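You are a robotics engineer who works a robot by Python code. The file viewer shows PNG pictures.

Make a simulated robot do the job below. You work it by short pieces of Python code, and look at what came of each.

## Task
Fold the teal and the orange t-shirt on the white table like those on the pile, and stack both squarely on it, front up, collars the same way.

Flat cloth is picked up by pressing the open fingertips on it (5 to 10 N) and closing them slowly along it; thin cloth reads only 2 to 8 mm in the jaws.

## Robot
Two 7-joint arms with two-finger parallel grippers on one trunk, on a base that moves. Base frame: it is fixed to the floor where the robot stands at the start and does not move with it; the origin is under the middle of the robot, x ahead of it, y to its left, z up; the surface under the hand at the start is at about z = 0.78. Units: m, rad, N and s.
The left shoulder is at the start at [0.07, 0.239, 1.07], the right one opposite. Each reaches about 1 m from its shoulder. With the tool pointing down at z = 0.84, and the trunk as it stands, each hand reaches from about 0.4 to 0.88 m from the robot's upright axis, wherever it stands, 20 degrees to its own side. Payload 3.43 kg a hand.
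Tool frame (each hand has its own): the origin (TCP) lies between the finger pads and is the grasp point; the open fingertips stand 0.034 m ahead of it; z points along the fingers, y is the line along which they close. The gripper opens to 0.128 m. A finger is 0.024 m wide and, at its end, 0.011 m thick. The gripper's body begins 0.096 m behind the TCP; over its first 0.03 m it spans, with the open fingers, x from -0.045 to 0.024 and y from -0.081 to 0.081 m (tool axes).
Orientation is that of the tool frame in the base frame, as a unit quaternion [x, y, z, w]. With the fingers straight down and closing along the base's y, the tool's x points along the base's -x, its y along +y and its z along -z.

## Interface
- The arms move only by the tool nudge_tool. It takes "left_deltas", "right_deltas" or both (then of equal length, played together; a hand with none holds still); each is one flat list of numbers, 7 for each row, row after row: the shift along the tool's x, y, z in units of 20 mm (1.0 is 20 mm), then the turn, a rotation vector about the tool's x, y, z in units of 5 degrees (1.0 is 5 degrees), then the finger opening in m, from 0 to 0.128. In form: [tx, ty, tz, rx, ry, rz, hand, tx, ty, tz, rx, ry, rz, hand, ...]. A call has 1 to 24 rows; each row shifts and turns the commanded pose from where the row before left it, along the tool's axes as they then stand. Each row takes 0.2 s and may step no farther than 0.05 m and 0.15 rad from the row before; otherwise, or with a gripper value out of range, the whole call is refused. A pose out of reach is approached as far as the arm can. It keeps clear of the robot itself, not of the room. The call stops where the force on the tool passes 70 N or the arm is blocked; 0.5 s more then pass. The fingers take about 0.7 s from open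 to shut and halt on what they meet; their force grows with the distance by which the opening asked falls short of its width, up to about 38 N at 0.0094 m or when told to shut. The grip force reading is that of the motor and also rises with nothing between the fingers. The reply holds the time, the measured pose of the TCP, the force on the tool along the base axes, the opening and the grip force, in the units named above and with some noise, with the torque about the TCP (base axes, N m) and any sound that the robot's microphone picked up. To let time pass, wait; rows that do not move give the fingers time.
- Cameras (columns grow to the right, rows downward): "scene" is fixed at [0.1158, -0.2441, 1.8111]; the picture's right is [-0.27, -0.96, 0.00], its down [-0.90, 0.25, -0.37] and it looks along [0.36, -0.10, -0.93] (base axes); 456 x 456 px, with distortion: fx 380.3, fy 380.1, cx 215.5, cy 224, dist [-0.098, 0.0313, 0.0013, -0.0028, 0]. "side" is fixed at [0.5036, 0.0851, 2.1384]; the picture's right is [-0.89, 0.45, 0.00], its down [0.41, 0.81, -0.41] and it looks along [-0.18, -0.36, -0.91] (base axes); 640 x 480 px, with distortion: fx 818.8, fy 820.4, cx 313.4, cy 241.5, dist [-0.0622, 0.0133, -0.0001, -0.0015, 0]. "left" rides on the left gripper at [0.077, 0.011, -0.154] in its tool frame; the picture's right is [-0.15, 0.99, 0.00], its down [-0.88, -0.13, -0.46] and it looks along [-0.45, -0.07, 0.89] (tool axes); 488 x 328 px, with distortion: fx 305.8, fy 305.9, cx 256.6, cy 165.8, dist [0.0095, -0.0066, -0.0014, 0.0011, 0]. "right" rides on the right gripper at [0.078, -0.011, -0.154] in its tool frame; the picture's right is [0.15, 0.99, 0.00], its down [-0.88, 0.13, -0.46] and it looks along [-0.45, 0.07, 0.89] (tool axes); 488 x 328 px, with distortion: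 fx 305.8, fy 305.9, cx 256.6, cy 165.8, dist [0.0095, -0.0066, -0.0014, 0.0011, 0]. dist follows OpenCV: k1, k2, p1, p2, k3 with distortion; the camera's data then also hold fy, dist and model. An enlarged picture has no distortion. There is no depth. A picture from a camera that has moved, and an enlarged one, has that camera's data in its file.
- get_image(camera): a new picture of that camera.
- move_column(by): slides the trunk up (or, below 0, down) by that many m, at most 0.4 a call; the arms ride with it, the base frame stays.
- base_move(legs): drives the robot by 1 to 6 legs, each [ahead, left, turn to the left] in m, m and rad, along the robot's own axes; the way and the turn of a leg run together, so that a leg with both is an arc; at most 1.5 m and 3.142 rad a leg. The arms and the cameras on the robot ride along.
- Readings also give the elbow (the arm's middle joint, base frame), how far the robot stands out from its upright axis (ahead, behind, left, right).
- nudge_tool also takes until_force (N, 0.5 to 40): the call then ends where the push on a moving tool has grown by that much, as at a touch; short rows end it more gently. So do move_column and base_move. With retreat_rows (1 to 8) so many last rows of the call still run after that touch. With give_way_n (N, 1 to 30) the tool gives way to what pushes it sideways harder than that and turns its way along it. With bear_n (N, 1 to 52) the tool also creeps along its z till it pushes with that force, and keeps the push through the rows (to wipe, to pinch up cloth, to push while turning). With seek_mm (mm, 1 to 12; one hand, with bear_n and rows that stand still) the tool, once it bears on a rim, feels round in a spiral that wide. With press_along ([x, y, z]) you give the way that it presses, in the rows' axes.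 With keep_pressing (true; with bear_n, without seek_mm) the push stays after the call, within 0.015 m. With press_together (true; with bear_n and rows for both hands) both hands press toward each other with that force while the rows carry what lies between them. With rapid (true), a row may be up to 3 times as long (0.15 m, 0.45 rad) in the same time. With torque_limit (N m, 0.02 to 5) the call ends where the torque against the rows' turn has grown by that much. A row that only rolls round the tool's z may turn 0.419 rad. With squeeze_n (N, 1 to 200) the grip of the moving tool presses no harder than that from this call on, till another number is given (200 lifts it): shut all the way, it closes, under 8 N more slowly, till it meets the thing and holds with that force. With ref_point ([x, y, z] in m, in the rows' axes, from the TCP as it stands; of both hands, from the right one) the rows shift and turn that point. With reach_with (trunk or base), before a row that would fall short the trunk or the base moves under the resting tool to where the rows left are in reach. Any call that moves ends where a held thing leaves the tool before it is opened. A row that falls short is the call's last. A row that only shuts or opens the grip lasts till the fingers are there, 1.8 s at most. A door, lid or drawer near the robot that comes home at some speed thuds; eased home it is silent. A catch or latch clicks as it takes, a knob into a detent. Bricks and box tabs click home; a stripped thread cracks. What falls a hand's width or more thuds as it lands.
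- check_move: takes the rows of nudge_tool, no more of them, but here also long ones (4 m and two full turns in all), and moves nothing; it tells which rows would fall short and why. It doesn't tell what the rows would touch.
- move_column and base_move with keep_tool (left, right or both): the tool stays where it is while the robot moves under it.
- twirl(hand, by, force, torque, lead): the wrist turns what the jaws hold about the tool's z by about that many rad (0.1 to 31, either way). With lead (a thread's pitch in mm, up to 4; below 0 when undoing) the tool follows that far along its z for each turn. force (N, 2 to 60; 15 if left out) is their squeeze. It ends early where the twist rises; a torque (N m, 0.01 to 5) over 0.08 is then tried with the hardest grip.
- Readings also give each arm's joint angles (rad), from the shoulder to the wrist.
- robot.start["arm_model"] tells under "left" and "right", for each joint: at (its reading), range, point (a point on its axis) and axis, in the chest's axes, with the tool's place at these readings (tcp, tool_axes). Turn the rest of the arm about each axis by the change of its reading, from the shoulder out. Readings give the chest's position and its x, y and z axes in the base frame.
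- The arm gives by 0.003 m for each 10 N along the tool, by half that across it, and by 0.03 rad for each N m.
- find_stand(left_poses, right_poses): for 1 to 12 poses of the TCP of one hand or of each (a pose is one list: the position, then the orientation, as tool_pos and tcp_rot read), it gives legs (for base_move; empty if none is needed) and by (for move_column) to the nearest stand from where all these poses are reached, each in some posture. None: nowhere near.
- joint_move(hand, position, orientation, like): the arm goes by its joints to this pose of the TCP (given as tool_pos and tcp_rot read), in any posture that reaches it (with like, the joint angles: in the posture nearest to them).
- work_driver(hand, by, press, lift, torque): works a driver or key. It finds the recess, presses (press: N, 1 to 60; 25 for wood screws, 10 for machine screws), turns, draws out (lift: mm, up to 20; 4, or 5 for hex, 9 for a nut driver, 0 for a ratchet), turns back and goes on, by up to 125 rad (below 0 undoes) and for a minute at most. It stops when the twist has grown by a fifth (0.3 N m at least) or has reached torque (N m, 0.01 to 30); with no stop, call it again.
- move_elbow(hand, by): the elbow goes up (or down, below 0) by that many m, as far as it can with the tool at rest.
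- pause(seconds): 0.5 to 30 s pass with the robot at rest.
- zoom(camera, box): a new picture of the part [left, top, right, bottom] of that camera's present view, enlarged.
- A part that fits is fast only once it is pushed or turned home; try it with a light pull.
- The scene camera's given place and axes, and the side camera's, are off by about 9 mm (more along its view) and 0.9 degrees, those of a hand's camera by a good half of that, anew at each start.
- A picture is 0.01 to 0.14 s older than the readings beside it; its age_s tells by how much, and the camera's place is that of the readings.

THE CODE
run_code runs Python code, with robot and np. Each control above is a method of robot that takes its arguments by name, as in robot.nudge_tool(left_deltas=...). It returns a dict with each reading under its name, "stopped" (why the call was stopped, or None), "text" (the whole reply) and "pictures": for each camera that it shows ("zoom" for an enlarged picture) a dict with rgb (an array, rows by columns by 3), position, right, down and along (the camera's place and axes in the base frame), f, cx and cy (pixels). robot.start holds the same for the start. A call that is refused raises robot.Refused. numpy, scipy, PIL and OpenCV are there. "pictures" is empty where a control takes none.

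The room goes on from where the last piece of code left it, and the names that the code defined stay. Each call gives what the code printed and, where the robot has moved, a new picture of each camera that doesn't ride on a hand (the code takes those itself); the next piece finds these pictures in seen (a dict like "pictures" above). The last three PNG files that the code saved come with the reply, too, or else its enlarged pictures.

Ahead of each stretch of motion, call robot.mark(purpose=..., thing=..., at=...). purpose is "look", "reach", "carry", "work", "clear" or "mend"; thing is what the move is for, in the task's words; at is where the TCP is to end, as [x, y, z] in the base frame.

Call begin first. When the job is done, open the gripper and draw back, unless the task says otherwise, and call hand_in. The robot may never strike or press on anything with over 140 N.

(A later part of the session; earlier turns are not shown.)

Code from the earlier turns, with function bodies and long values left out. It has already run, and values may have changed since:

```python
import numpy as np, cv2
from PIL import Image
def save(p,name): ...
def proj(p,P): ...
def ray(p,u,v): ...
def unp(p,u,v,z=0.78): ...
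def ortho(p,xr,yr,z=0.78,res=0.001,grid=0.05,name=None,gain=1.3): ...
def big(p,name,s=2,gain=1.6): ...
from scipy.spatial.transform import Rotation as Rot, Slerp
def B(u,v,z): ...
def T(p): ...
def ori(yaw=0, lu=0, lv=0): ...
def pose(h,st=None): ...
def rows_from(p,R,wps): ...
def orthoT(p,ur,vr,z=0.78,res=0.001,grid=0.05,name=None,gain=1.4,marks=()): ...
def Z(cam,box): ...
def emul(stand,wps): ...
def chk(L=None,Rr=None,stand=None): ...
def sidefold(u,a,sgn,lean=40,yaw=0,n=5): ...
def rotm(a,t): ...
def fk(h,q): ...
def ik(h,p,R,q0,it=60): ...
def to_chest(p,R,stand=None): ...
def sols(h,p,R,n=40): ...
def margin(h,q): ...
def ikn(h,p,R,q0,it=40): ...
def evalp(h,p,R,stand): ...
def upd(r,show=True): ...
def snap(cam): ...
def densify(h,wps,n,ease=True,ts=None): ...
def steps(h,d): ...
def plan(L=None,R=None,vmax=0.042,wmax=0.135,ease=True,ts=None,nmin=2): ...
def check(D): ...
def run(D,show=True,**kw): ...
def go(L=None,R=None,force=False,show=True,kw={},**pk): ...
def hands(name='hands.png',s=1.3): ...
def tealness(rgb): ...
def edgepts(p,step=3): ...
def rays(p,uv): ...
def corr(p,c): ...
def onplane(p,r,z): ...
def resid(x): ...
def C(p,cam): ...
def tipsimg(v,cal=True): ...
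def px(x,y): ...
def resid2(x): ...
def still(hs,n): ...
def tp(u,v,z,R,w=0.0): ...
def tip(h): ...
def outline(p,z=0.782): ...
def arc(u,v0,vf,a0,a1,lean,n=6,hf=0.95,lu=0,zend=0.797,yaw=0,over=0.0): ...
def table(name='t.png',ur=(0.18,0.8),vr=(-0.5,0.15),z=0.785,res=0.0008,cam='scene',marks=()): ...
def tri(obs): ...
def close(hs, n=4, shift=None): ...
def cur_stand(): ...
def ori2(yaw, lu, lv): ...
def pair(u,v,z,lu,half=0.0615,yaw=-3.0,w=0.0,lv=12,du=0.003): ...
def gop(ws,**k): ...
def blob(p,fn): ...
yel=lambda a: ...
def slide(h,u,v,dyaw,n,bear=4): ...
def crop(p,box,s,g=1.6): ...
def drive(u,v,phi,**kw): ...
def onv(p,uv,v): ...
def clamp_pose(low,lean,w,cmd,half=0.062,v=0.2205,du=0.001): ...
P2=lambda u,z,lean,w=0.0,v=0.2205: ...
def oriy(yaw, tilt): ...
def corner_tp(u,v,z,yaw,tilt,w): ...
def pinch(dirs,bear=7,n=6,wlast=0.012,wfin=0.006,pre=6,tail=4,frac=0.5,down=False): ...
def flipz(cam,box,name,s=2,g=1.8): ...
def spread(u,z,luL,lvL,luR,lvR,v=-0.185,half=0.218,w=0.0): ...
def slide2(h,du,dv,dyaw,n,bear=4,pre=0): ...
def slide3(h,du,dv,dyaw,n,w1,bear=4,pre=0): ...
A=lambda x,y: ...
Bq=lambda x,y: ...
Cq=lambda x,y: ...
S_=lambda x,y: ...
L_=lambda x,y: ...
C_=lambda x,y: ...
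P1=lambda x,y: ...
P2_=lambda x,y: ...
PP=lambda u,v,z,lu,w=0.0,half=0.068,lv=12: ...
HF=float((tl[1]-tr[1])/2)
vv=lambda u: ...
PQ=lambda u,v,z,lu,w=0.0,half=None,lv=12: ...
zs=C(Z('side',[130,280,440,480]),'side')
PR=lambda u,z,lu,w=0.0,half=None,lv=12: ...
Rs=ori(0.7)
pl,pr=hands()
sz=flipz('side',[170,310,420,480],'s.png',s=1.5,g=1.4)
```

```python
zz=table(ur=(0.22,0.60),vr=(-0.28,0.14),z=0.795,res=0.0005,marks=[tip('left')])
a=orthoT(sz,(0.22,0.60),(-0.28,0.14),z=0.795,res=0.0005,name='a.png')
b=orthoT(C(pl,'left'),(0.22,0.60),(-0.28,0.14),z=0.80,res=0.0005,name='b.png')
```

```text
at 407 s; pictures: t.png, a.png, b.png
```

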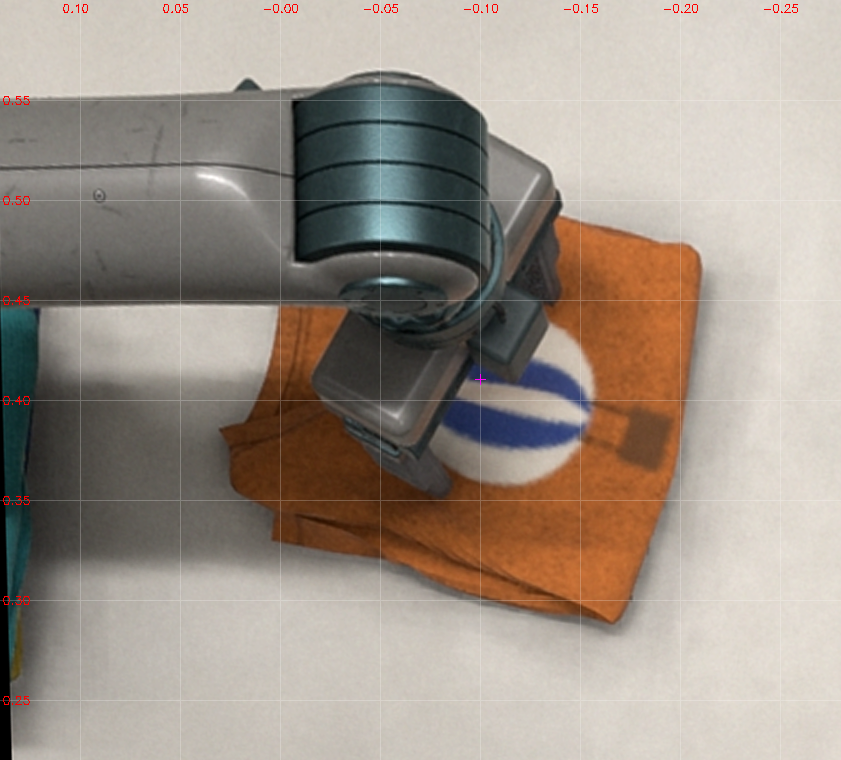

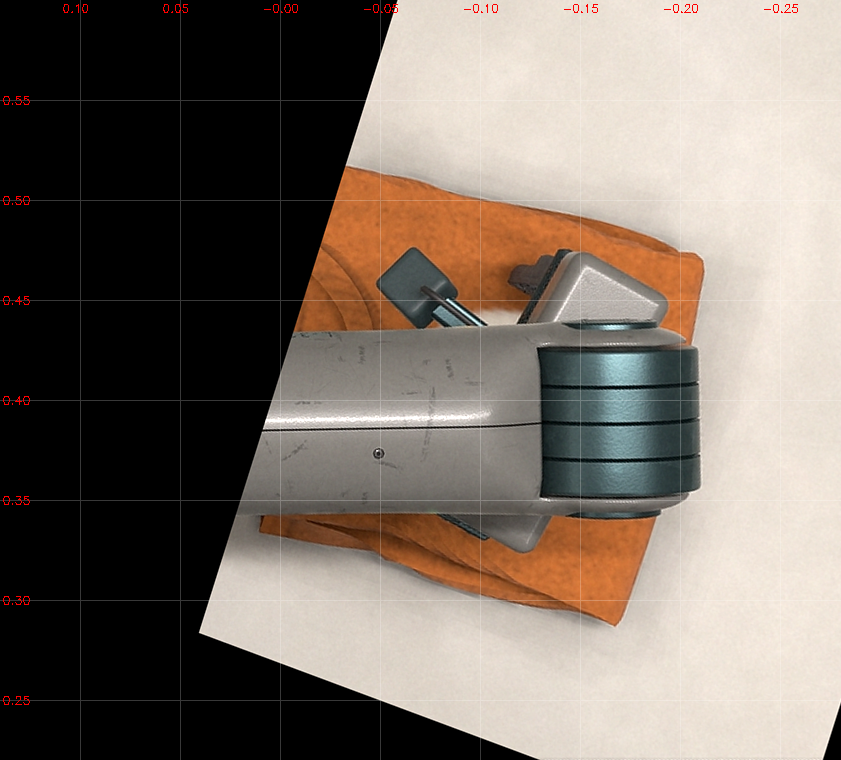

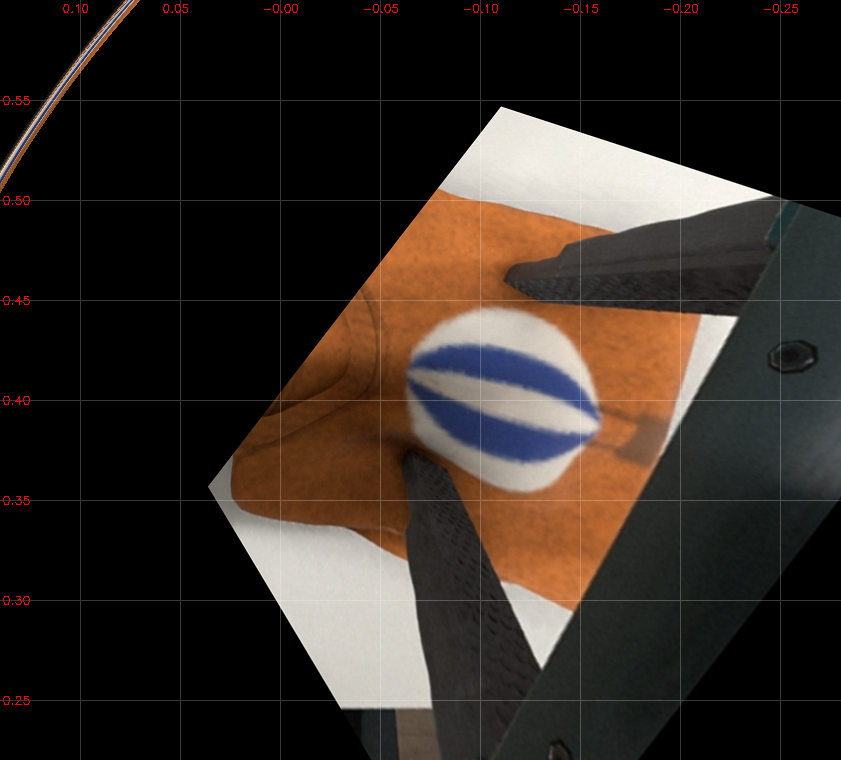

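```python
r=upd(robot.nudge_tool(**still(('left',),4),bear_n=5))
slide('left',0.345,-0.055,-76,13,bear=5)
pl,pr=hands()
zz=table(ur=(0.18,0.55),vr=(-0.24,0.18),z=0.795,res=0.0005,marks=[tip('left')])
b=orthoT(C(pl,'left'),(0.18,0.55),(-0.24,0.18),z=0.80,res=0.0005,name='b.png')
```

```text
t 408.5 stop=None
 l uvz [ 0.4105 -0.1     0.8255] w 0.0997 grip 0.1 F [-0.6 -1.1  4.2] q [ 1.55  0.37 -1.56  1.68  1.55 -1.58 -0.53]
 r uvz [ 0.3297 -0.4012  0.9635] w 0.0565 grip 0.0 F [-0.3 -1.5  0.9] q [ 1.58  1.1  -1.3   2.03  1.64 -1.24 -0.94]
t 411.8 stop=None
 l uvz [ 0.345  -0.0549  0.8249] w 0.0997 grip 0.0 F [ 0.4 -1.6  4.6] q [ 1.54  0.47 -1.55  1.97  1.54 -1.6  -1.67]
 r uvz [ 0.3298 -0.4013  0.9634] w 0.0565 grip 0.0 F [-0.2 -1.4  0.5] q [ 1.58  1.1  -1.3   2.03  1.64 -1.24 -0.95]
at 412 s; pictures: scene, side, hands.png, t.png, b.png
```

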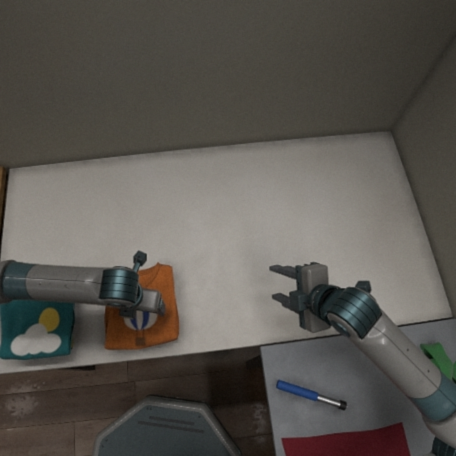

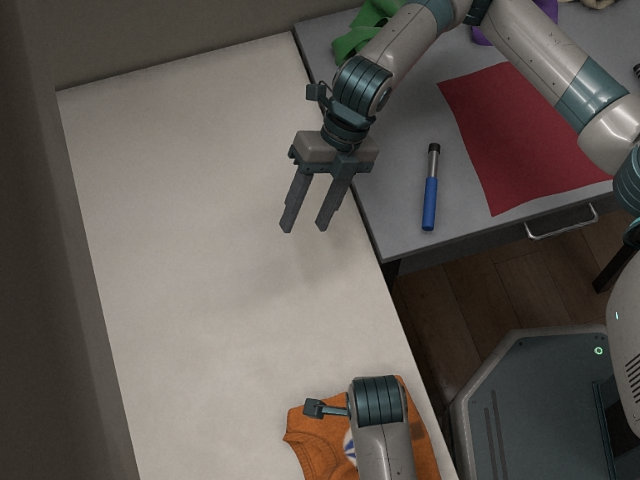

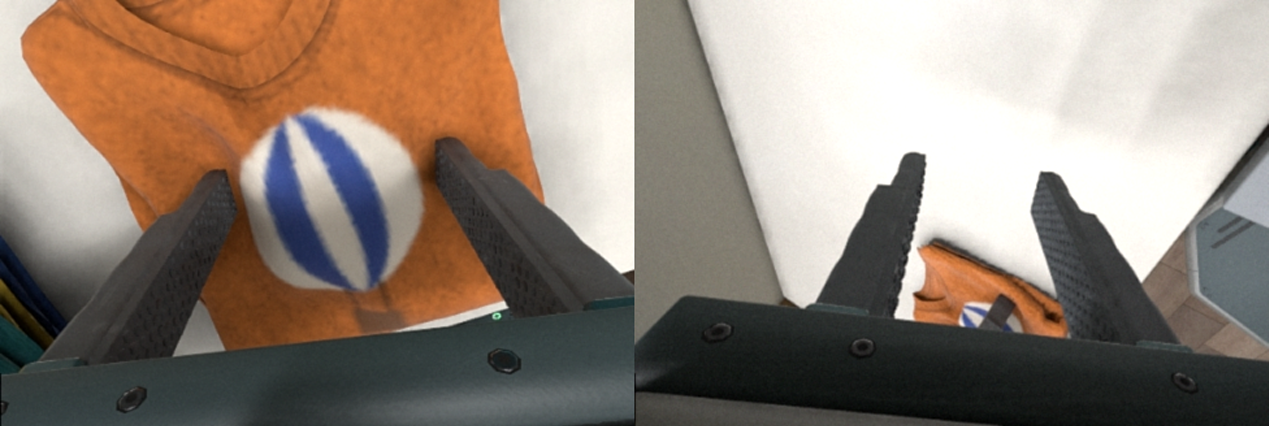

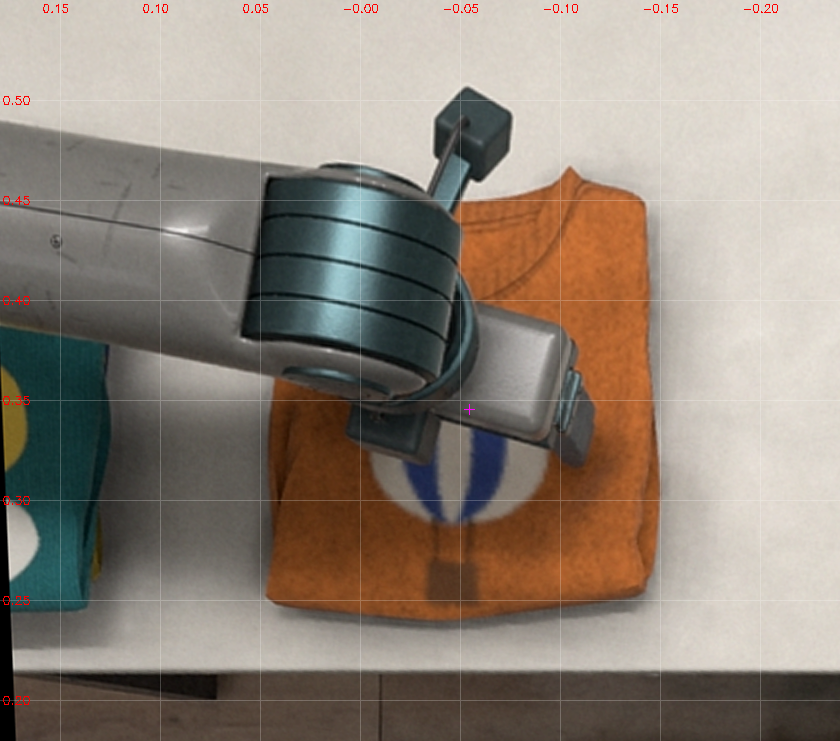

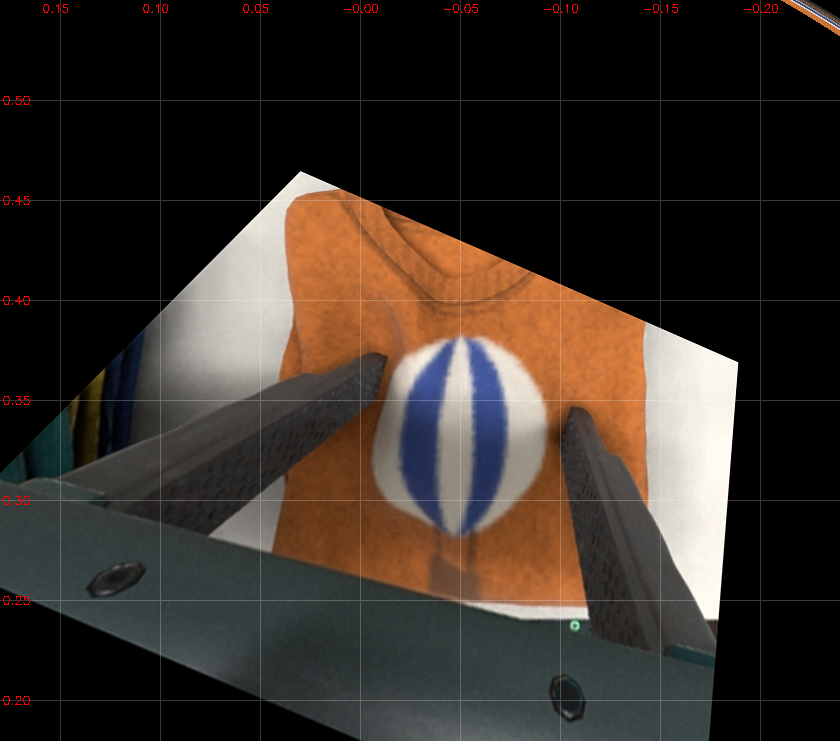

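```python
robot.mark(purpose='carry',thing='folded orange t-shirt: fold end over the table edge',at=list(map(float,B(0.282,-0.05,0.825))))
slide('left',0.282,-0.052,0.3,6,bear=5)
ST2=(-0.43,0.08,0,0)
VO=-0.046
for nm,pp in [('pre',P2(0.15,0.80,-70,v=VO)),('pre high',P2(0.15,0.91,-60,v=VO)),('clamp',P2(0.209,0.79,-70,v=VO)),('lift',P2(0.28,0.963,-48,v=VO)),('top',P2(0.33,1.09,-42,v=VO+0.04)),('over',P2(0.432,1.08,-45,v=0.211)),('land',P2(0.432,1.04,-45,v=0.211)),('end',P2(0.27,0.865,-64,v=0.211)),('back',P2(0.20,0.92,-55,v=0.211))]:
    a=evalp('left',*pp[0][:2],ST2); b=evalp('right',*pp[1][:2],ST2)
    print(nm,round(a[1],2),np.round(a[0],2),round(b[1],2),np.round(b[0],2))
zz=table(ur=(0.14,0.50),vr=(-0.24,0.18),z=0.795,res=0.0005,marks=[tip('left')])
```

```text
t 414.1 stop=None
 l uvz [ 0.2829 -0.0511  0.8249] w 0.0997 grip 0.2 F [ 1.7 -0.5  5.2] q [ 1.53  0.46 -1.54  2.14  1.54 -1.61 -1.48]
 r uvz [ 0.3298 -0.4012  0.9634] w 0.0565 grip 0.1 F [-0.2 -1.4  0.9] q [ 1.58  1.1  -1.3   2.03  1.64 -1.24 -0.95]
pre 0.25 [ 1.71 -0.05 -2.31  2.22  0.24 -1.76  0.9 ] 0.03 [ 1.38  0.93 -2.07  2.49 -0.31 -1.37  0.31]
pre high 0.21 [ 1.72  0.18 -1.81  2.3   0.55 -1.69  0.48] -0.21 [ 1.61  1.   -1.74  2.51  0.4  -1.33  0.09]
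clamp 0.4 [ 1.56  0.13 -2.14  2.08  0.1  -1.61  0.61] 0.19 [ 1.36  0.91 -1.98  2.32 -0.24 -1.21  0.3 ]
lift 0.67 [ 1.81  0.27 -1.68  1.85  0.93 -1.28  0.07] 0.44 [ 1.67  0.88 -1.5   2.08  0.98 -1.17 -0.34]
top 0.7 [ 1.98  0.3  -1.59  1.53  1.33 -1.25 -0.33] 0.82 [ 2.02  0.66 -1.66  1.69  1.43 -1.16 -0.54]
over 0.66 [ 1.77  0.58 -1.36  1.35  1.29 -1.2  -0.86] 0.51 [ 1.88  0.11 -1.57  1.11  1.28 -1.14 -0.56]
land 0.69 [ 1.72  0.61 -1.39  1.4   1.25 -1.15 -0.82] 0.53 [ 1.82  0.13 -1.57  1.17  1.2  -1.13 -0.51]
end 0.29 [ 1.5   0.92 -1.77  2.22  0.23 -1.07  0.05] 0.52 [ 1.63  0.24 -1.9   1.99  0.34 -1.4   0.37]
back 0.11 [ 1.63  0.97 -1.63  2.4   0.64 -1.23 -0.06] 0.36 [ 1.74  0.25 -1.74  2.16  0.66 -1.51  0.34]
at 414 s; pictures: scene, side, t.png
```

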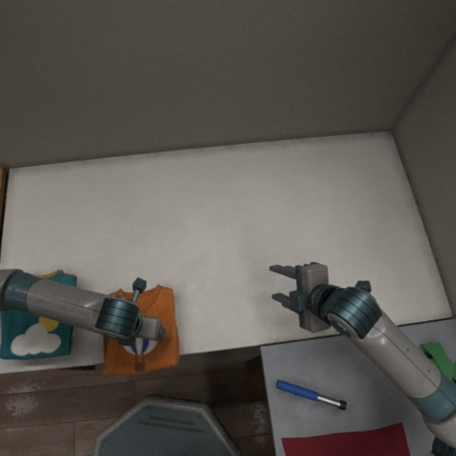

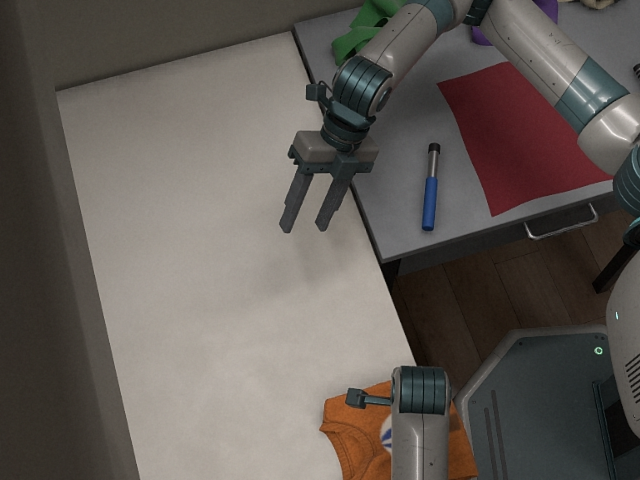

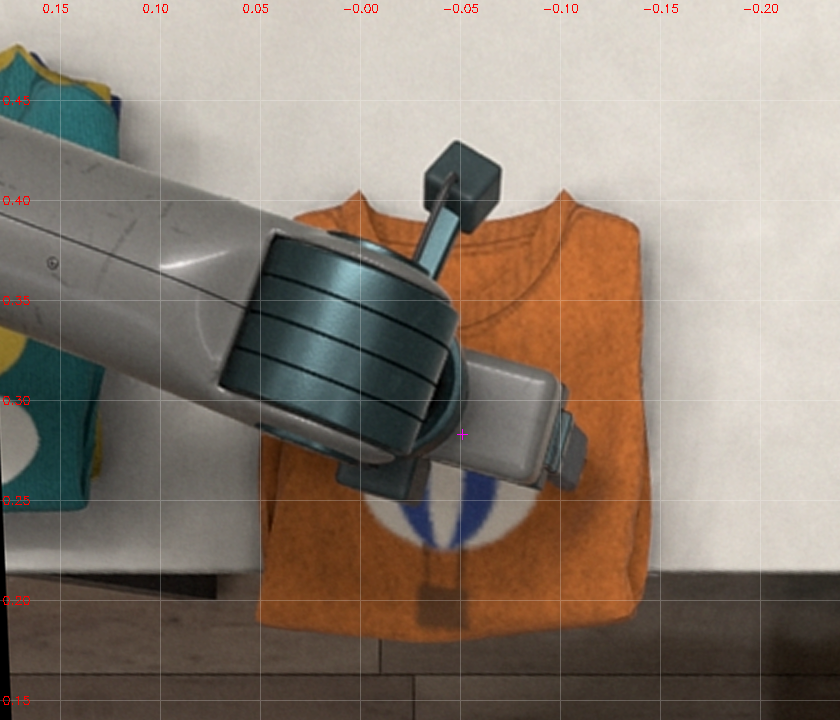

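```python
ST2=(-0.48,0.06,0,0)
VO=-0.0445
for nm,pp in [('pre',P2(0.15,0.80,-70,v=VO)),('pre high',P2(0.14,0.90,-55,v=VO)),('clamp',P2(0.209,0.79,-70,v=VO)),('over',P2(0.44,1.08,-45,v=0.211)),('end',P2(0.27,0.865,-64,v=0.211)),('back',P2(0.20,0.92,-55,v=0.211))]:
    a=evalp('left',*pp[0][:2],ST2); b=evalp('right',*pp[1][:2],ST2)
    print(nm,round(a[1],2),round(b[1],2))
pp=P2(0.14,0.90,-55,w=0.05,v=VO)
Lt=emul(ST2,[pp[0]]); Rt=emul(ST2,[pp[1]])
print(T(Lt[0][0]),T(Rt[0][0]))
t=tip('left'); Rn=pose('left')[1]
robot.mark(purpose='reach',thing='folded orange t-shirt, fold end',at=list(map(float,B(0.17,0.02,0.81))))
pR,RR_=pose('right')
go([tp(t[0],t[1],0.83,Rn,0.1),tp(0.33,-0.09,0.89,ori2(-150,-18,6),0.075)]+Lt,[(pR,RR_,0.055),((pR+Rt[0][0])/2,(Rot.from_rotvec(Rot.from_matrix(Rt[0][1]@RR_.T).as_rotvec()/2)).as_matrix()@RR_,0.05)]+Rt,ts=[0.18,0.55,1],nmin=14)
drive(*ST2[:3])
print(tip('left'),tip('right'))
pl,pr=hands()
zz=table(ur=(0.14,0.50),vr=(-0.24,0.34),z=0.795,res=0.0006)
```

```text
pre 0.36 0.16
pre high 0.3 0.08
clamp 0.53 0.33
over 0.48 0.25
end 0.45 0.63
back 0.27 0.53
[ 0.37940862 -0.1750172   0.91907544] [ 0.34460678 -0.30871438  0.91907544]
t 419.5 stop=None
 l uvz [ 0.3785 -0.1745  0.9173] w 0.0515 grip 0.1 F [-0.7 -0.3  2.1] q [ 1.48  0.31 -1.52  2.25  0.54 -1.71  0.16]
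 r uvz [ 0.3446 -0.3089  0.9189] w 0.0508 grip 0.1 F [-1.7 -3.  -0.2] q [ 1.39  0.9  -1.4   2.46  0.58 -1.4  -0.1 ]
t 421.9 stop=None
 l uvz [0.105  0.0272 0.9177] w 0.0515 grip 0.1 F [-0.3 -0.7  1.6] q [ 1.48  0.31 -1.52  2.25  0.54 -1.71  0.16]
 r uvz [ 0.104  -0.1114  0.9197] w 0.0508 grip 0.0 F [-0.5 -3.4 -0.5] q [ 1.39  0.9  -1.4   2.47  0.58 -1.41 -0.1 ]
[-0.481  0.062 -0.01  -0.002]
[0.13223338 0.02028031 0.89850081] [ 0.13133269 -0.10444637  0.90067752]
at 422 s; pictures: scene, side, hands.png, t.png
```

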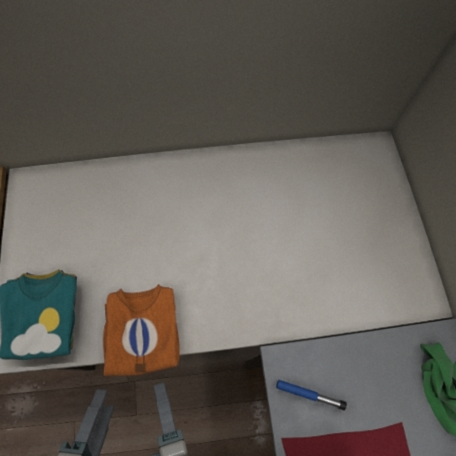

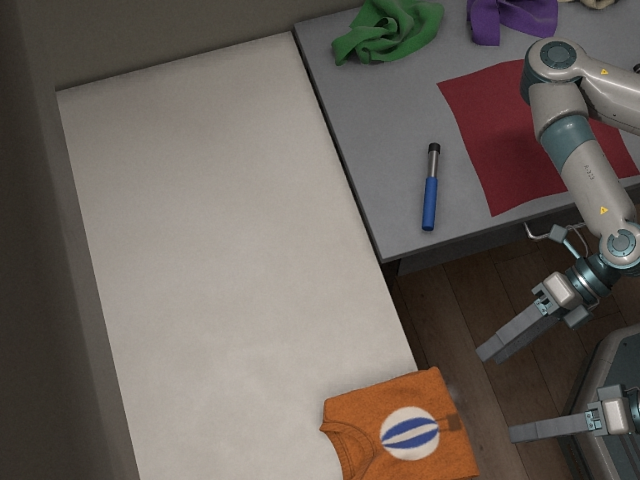

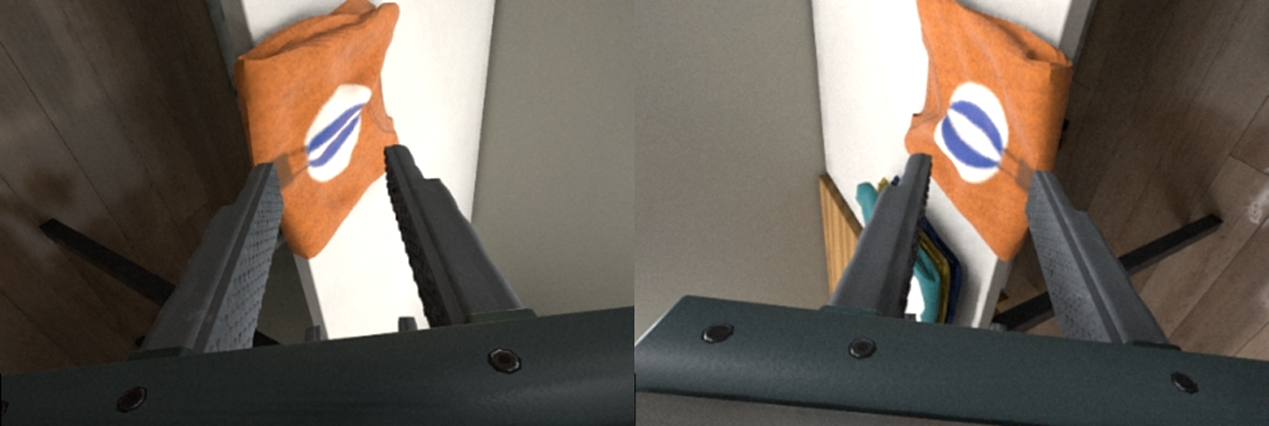

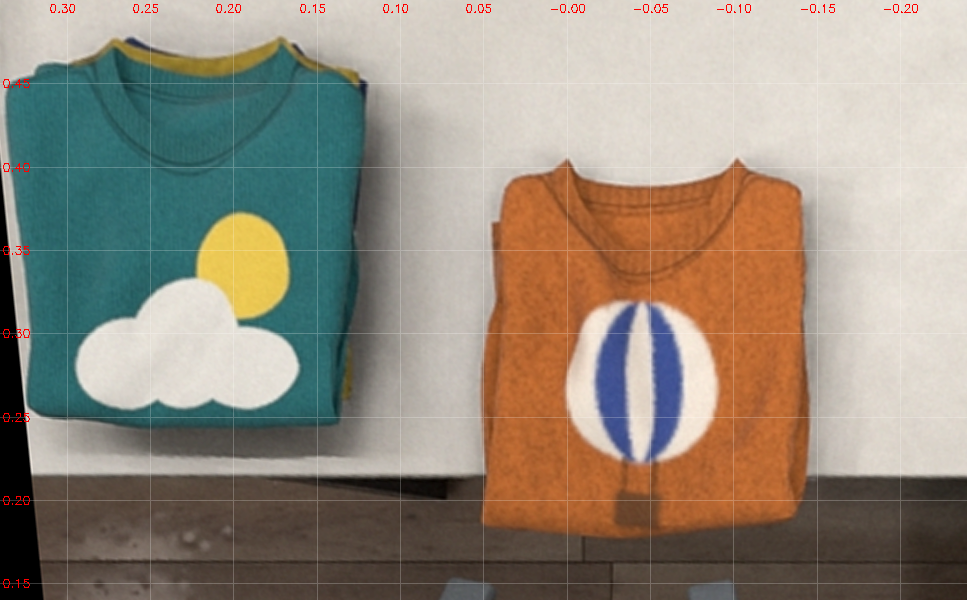

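```python
VO=-0.045
gop([P2(0.145,0.83,-66,w=0.055,v=VO),P2(0.168,0.795,-72,w=0.055,v=VO)],ts=[0.6,1],vmax=0.025,nmin=7)
pl,pr=hands()
zl=flipz('left',[130,20,400,260],'a.png',s=1.6,g=1.7); zr=flipz('right',[130,20,400,260],'b.png',s=1.6,g=1.7)
print(tip('left'),tip('right'))
```

```text
t 423.8 stop=None
 l uvz [0.1377 0.0242 0.8045] w 0.0544 grip 0.1 F [-1.  -1.3  2.6] q [ 1.29  0.3  -1.84  2.11 -0.1  -1.61  0.24]
 r uvz [ 0.1357 -0.1141  0.8051] w 0.0551 grip 0.1 F [-1.4 -4.2 -1.4] q [ 1.03  0.89 -1.54  2.31 -0.22 -1.21  0.02]
[0.16934354 0.01713749 0.79422583] [ 0.16740545 -0.10709606  0.79483887]
at 424 s; pictures: scene, side, hands.png, a.png, b.png
```

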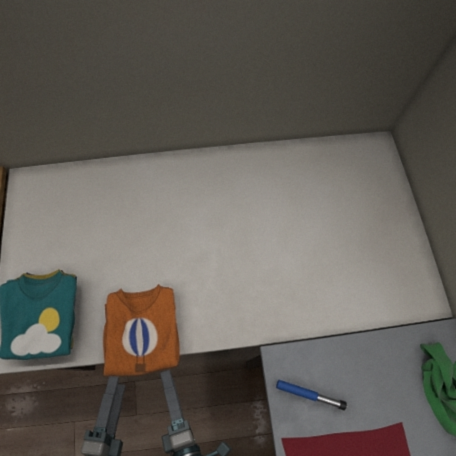

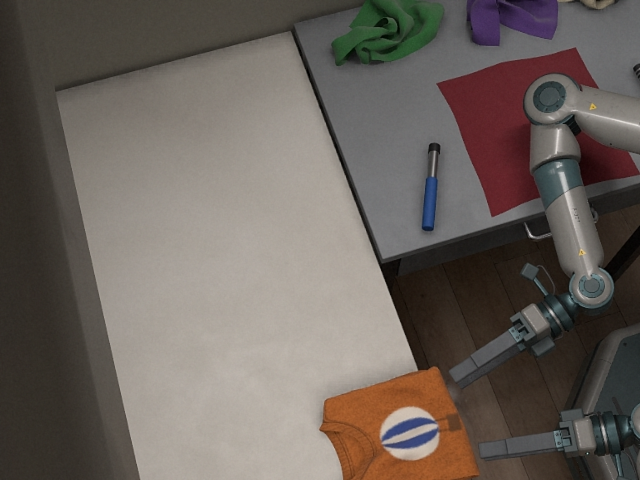

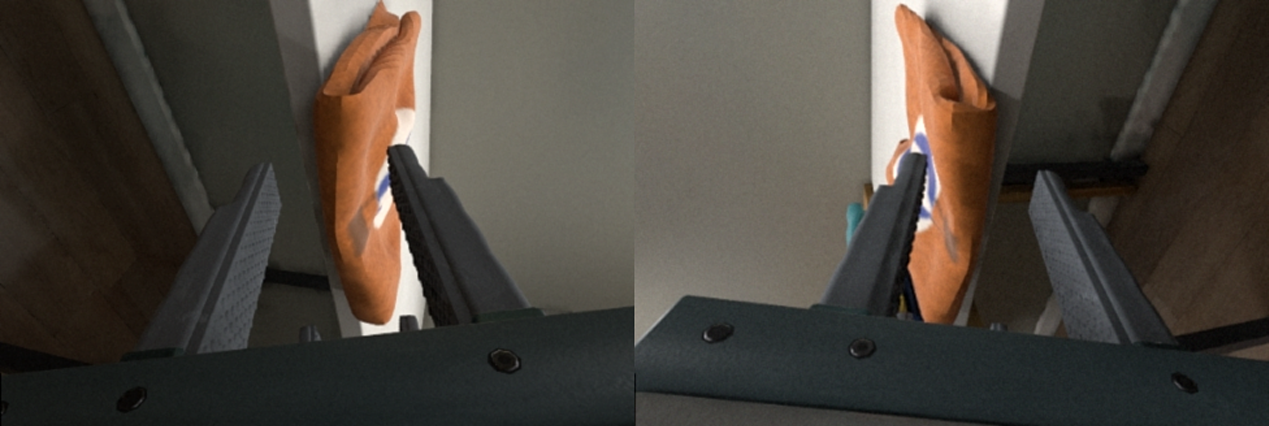

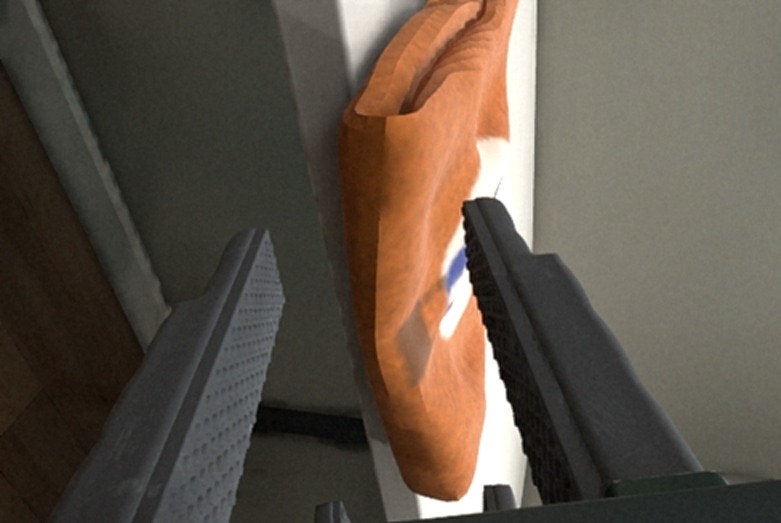

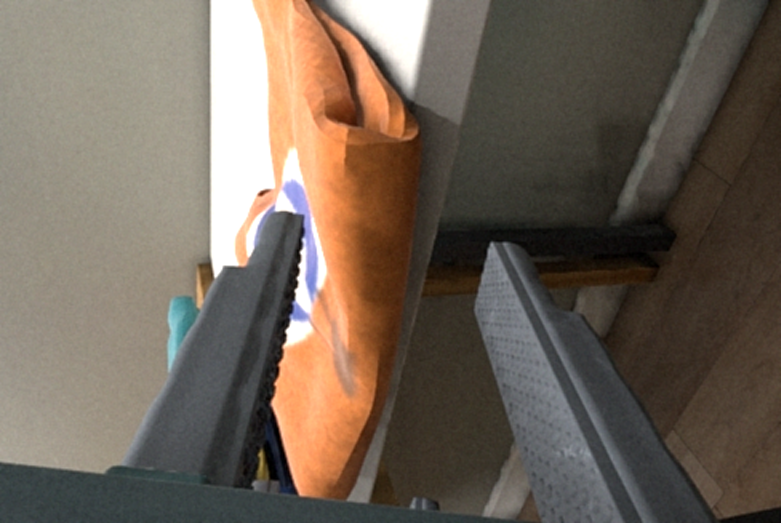

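```python
for uv in [(345,120),(385,115),(425,105),(455,72)]: print('L',uv,onv(zl,np.array(uv)/1.6,0.049))
for uv in [(418,130),(365,140),(318,120),(300,60)]: print('R',uv,onv(zr,np.array(uv)/1.6,-0.137))
print('edge',np.round(T(unp(zl,345/1.6,60/1.6,0.78)),4),np.round(T(unp(zr,420/1.6,80/1.6,0.78)),4))
print('sil L',[onv(zl,np.array(uv)/1.6,0.017) for uv in[(342,200),(480,150)]])
```

```text
L (345, 120) [0.1901 0.049  0.7852]
L (385, 115) [0.193  0.049  0.7963]
L (425, 105) [0.1993 0.049  0.8065]
L (455, 72) [0.2236 0.049  0.8106]
R (418, 130) [ 0.1939 -0.137   0.7815]
R (365, 140) [ 0.1864 -0.137   0.801 ]
R (318, 120) [ 0.1996 -0.137   0.8121]
R (300, 60) [ 0.2504 -0.137   0.8071]
edge [0.2114 0.0584 0.78  ] [ 0.2033 -0.1491  0.78  ]
sil L [array([0.1995, 0.017 , 0.7756]), array([0.235 , 0.017 , 0.8154])]
at 424 s; pictures: none, as the robot has not moved
```

```python
gop([P2(0.204,0.797,-72,w=0.055,v=VO)],vmax=0.012,show=False)
gop([P2(0.206,0.797,-72,w=0.03,v=VO),P2(0.209,0.797,-72,w=0.012,v=VO),P2(0.210,0.797,-72,w=0.0,v=VO)],ts=[0.35,0.75,1],nmin=7,ease=False,show=False)
r=upd(robot.nudge_tool(**still(('left','right'),4)))
pl,pr=hands(); print(tip('left'),tip('right'))
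zz=table(ur=(0.14,0.50),vr=(-0.24,0.34),z=0.80,res=0.0006)
```

```text
t 428.3 stop=None
 l uvz [0.1799 0.0242 0.8078] w 0.0076 grip 29.1 F [-0.9 -0.6  2.2] q [ 1.32  0.31 -1.83  2.   -0.06 -1.49  0.24]
 r uvz [ 0.1777 -0.1143  0.8076] w 0.0072 grip 30.2 F [-1.1 -4.1 -1.6] q [ 1.06  0.86 -1.52  2.2  -0.16 -1.12 -0.  ]
[0.21155619 0.01709449 0.79747321] [ 0.20934465 -0.10731823  0.79727287]
at 428 s; pictures: scene, side, hands.png, t.png
```

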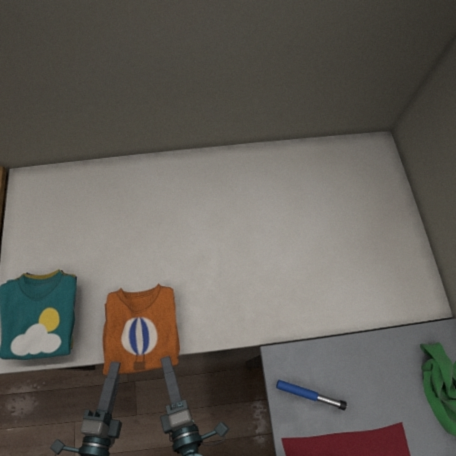

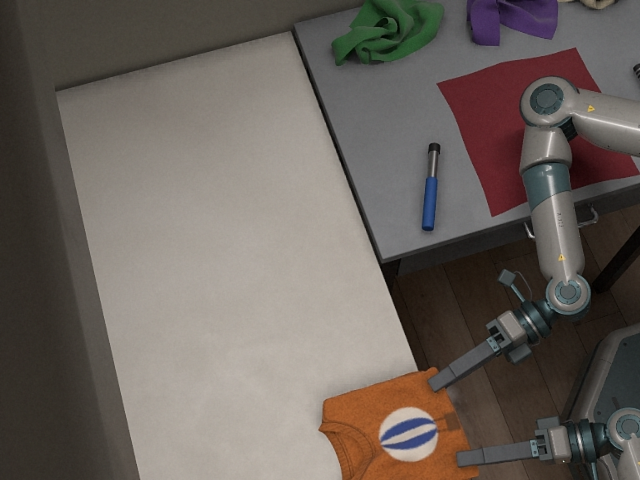

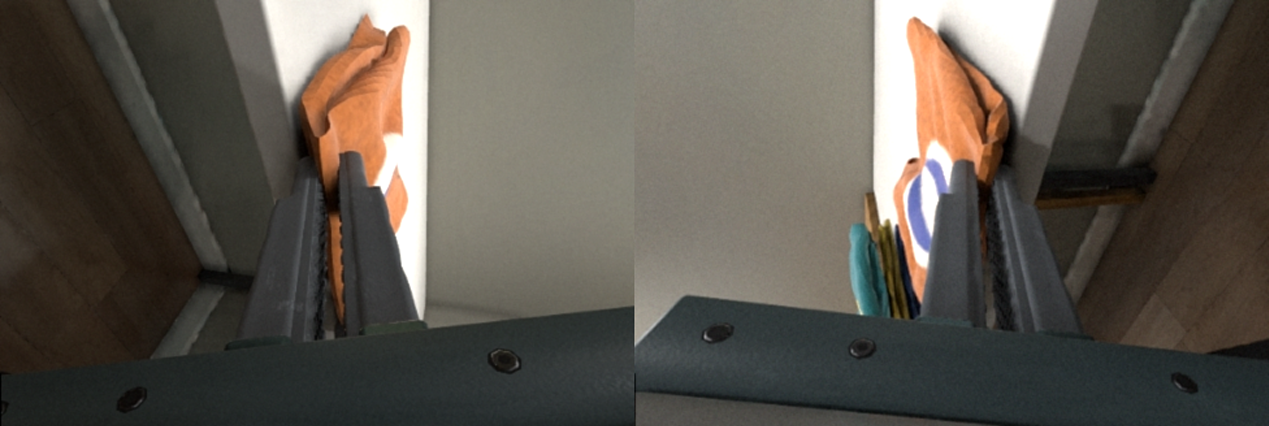

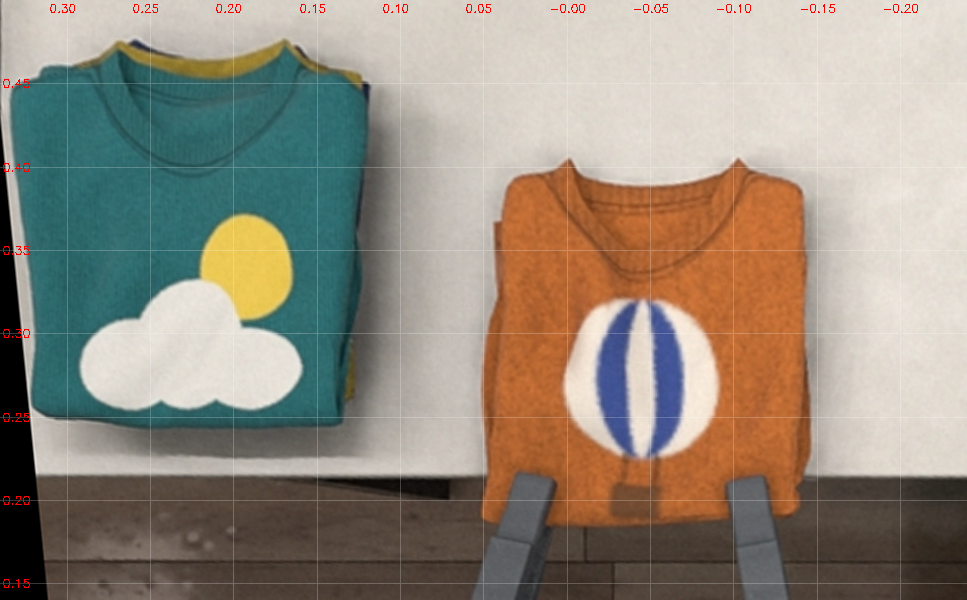

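```python
robot.mark(purpose='carry',thing='folded orange t-shirt onto the pile',at=list(map(float,B(0.27,0.213,0.88))))
gop([P2(0.216,0.835,-64,v=VO),P2(0.242,0.90,-56,v=VO),P2(0.28,0.955,-48,v=VO),P2(0.32,1.0,-43,v=VO),P2(0.36,1.05,-42,v=VO+0.005),P2(0.39,1.075,-42,v=VO+0.05),P2(0.41,1.078,-42,v=0.12),P2(0.42,1.072,-42,v=0.211)],vmax=0.026)
pl,pr=hands(); zc=flipz('scene',[0,235,140,375],'b.png',1.7,1.7)
print(tip('left'),tip('right'))
```

```text
t 437.1 stop=None
 l uvz [0.3982 0.2808 1.0962] w 0.0072 grip 29.2 F [-0.7 -1.2  1. ] q [ 1.76  0.52 -1.32  1.13  1.34 -1.22 -1.02]
 r uvz [0.3965 0.1417 1.0963] w 0.0068 grip 29.5 F [-0.5 -3.2 -0.4] q [ 1.82 -0.04 -1.4   0.77  1.25 -1.2  -0.8 ]
[0.42051912 0.27366926 1.07156703] [0.41857386 0.14883872 1.07146472]
at 438 s; pictures: scene, side, hands.png, b.png
```

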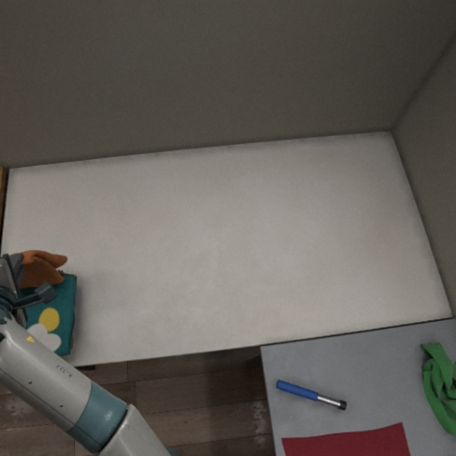

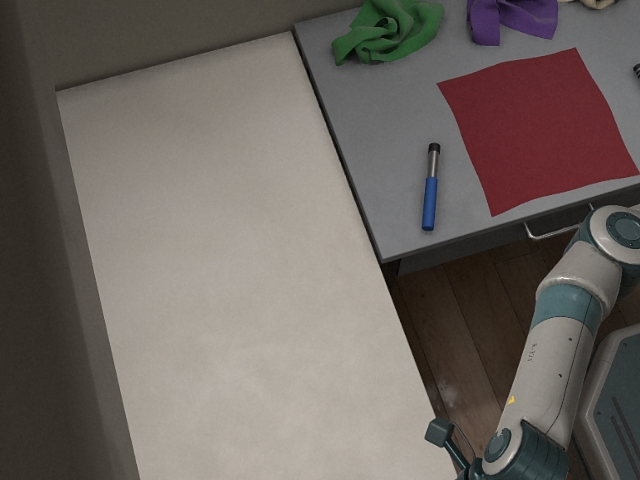

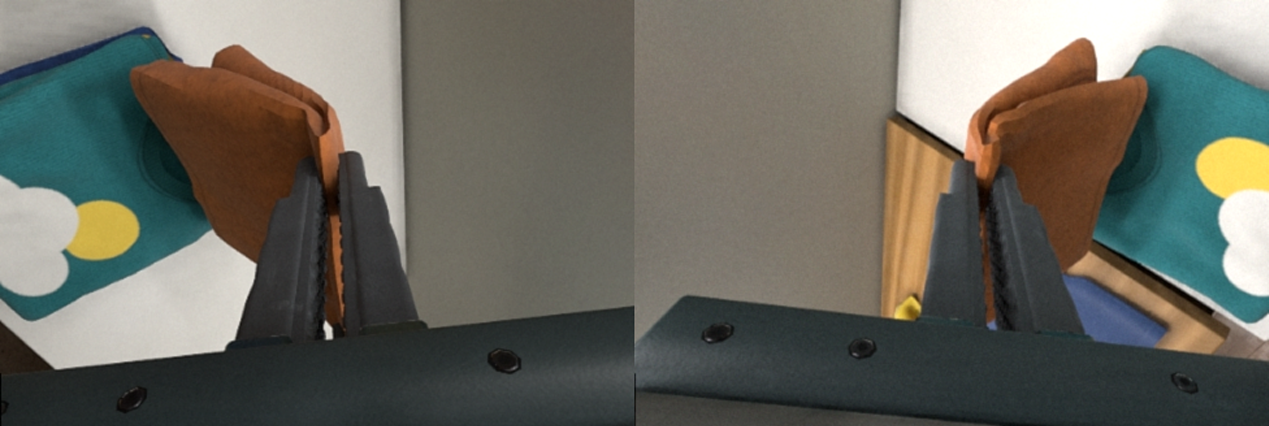

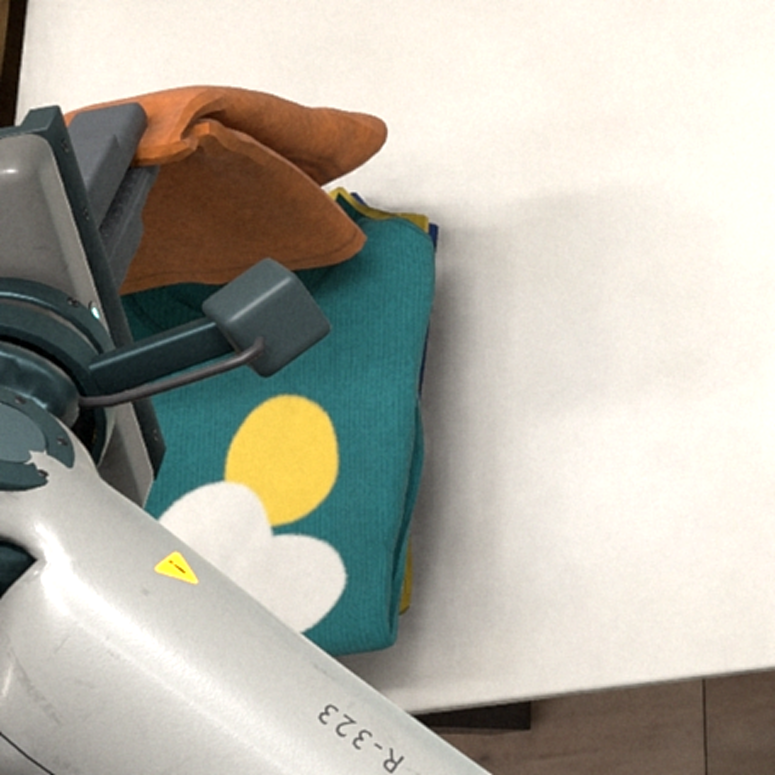

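```python
zl=flipz('left',[70,10,290,220],'a.png',s=1.8,g=1.9); zr=flipz('right',[240,10,460,230],'c.png',s=1.8,g=1.9)
PL=C(pl,'left'); PR_=C(pr,'right')
l=lambda x,y:(PL,(x/1.3,y/1.3)); rr=lambda x,y:(PR_,((x-634)/1.3,y/1.3)); sc=lambda x,y:(zc,(x/1.7,y/1.7))
print('hem R',tri([rr(1145,78),sc(366,240)]))
print('shoulder R',tri([rr(1088,40),sc(386,130)]))
print('hem L',tri([l(131,72),rr(1090,252)]))
print('teal far R',tri([rr(1158,46),sc(432,238)]))
```

```text
hem R (array([0.4315, 0.1379, 0.8422]), [0.0022, 0.0022])
shoulder R (array([0.4785, 0.1186, 0.8717]), [0.0009, 0.0009])
hem L (array([0.4004, 0.2987, 0.8845]), [0.0045, 0.0045])
teal far R (array([0.4412, 0.1187, 0.8057]), [0.0001, 0.0001])
at 438 s; pictures: a.png, c.png
```

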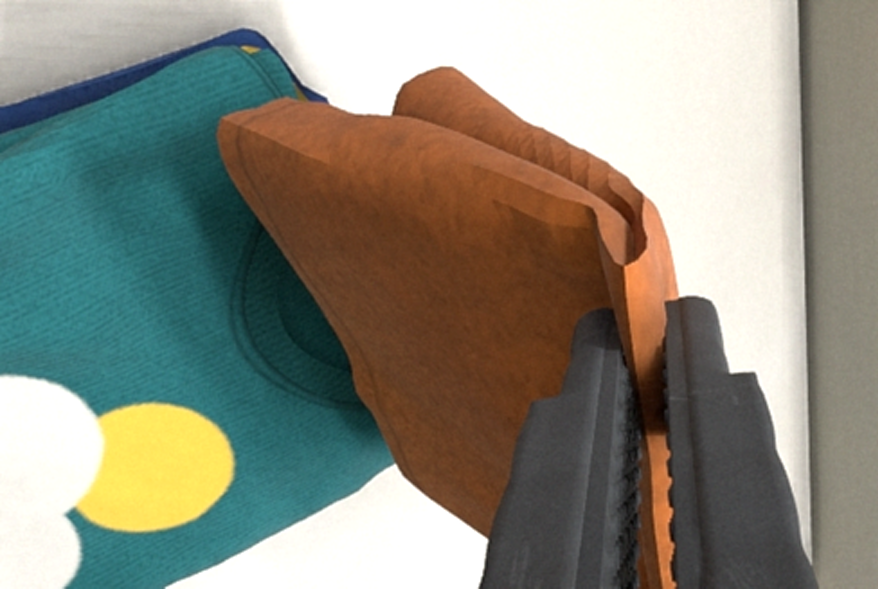

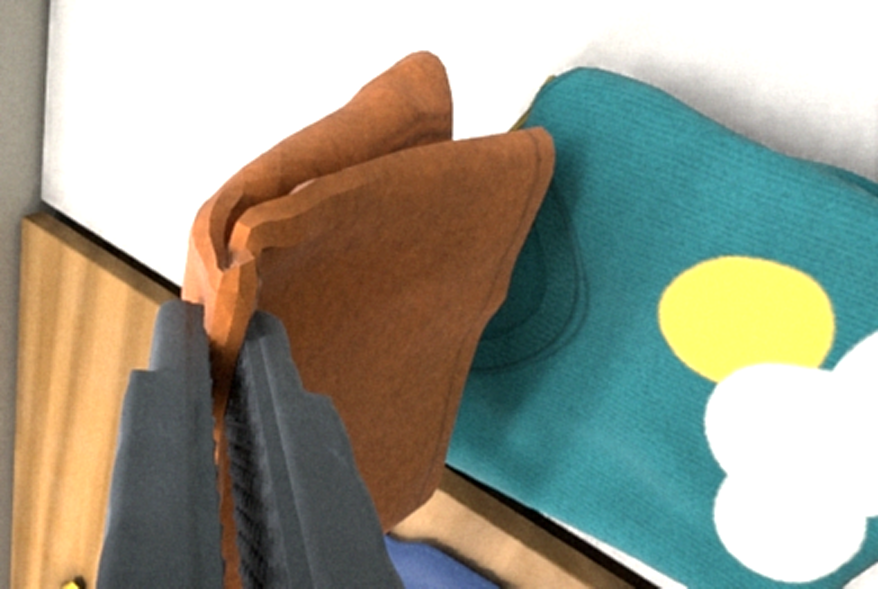

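```python
l2=lambda x,y:(zl,(x/1.8,y/1.8)); r2=lambda x,y:(zr,(x/1.8,y/1.8))
print('hem L',tri([l2(222,122),r2(436,492)]))
print('hem R',tri([l2(402,474),r2(546,130)]))
print('hem mid',tri([l2(356,385),r2(484,328)]),tri([l2(356,385),r2(503,300)]))
for z in (0.89,0.90,0.91):
    print(z,'L',np.round(T(unp(zl,222/1.8,122/1.8,z)),3),'R',np.round(T(unp(zr,548/1.8,132/1.8,z)),3),'Rs',np.round(T(unp(zc,366/1.7,240/1.7,z)),3),'mid',np.round(T(unp(zl,356/1.8,385/1.8,z)),3),np.round(T(unp(zc,130/1.7,293/1.7,z)),3))
for z in (0.88,0.89,0.90):
    print(z,'shL',np.round(T(unp(zl,445/1.8,68/1.8,z)),3),'shR',np.round(T(unp(zr,425/1.8,52/1.8,z)),3),np.round(T(unp(zc,386/1.7,130/1.7,z)),3))
a=orthoT(PL,(0.2,0.52),(0.07,0.36),z=0.84,res=0.0006); b=orthoT(PR_,(0.2,0.52),(0.07,0.36),z=0.84,res=0.0006)
Image.fromarray(np.hstack([a,b])).save('a.png')
```

```text
hem L (array([0.4026, 0.2998, 0.8854]), [0.0043, 0.0043])
hem R (array([0.4202, 0.1275, 0.8764]), [0.0023, 0.0023])
hem mid (array([0.4061, 0.199 , 0.9032]), [0.0009, 0.0009]) (array([0.4087, 0.191 , 0.8901]), [0.0021, 0.0021])
0.89 L [0.406 0.301 0.89 ] R [0.417 0.124 0.89 ] Rs [0.42 0.12 0.89] mid [0.411 0.191 0.89 ] [0.407 0.228 0.89 ]
0.9 L [0.403 0.304 0.9  ] R [0.414 0.122 0.9  ] Rs [0.417 0.117 0.9  ] mid [0.408 0.197 0.9  ] [0.405 0.223 0.9  ]
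0.91 L [0.4   0.306 0.91 ] R [0.411 0.119 0.91 ] Rs [0.414 0.113 0.91 ] mid [0.405 0.203 0.91 ] [0.402 0.218 0.91 ]
0.88 shL [0.496 0.289 0.88 ] shR [0.479 0.116 0.88 ] [0.476 0.116 0.88 ]
0.89 shL [0.49  0.292 0.89 ] shR [0.474 0.114 0.89 ] [0.473 0.113 0.89 ]
0.9 shL [0.485 0.295 0.9  ] shR [0.47  0.111 0.9  ] [0.47  0.109 0.9  ]
at 438 s; pictures: a.png
```

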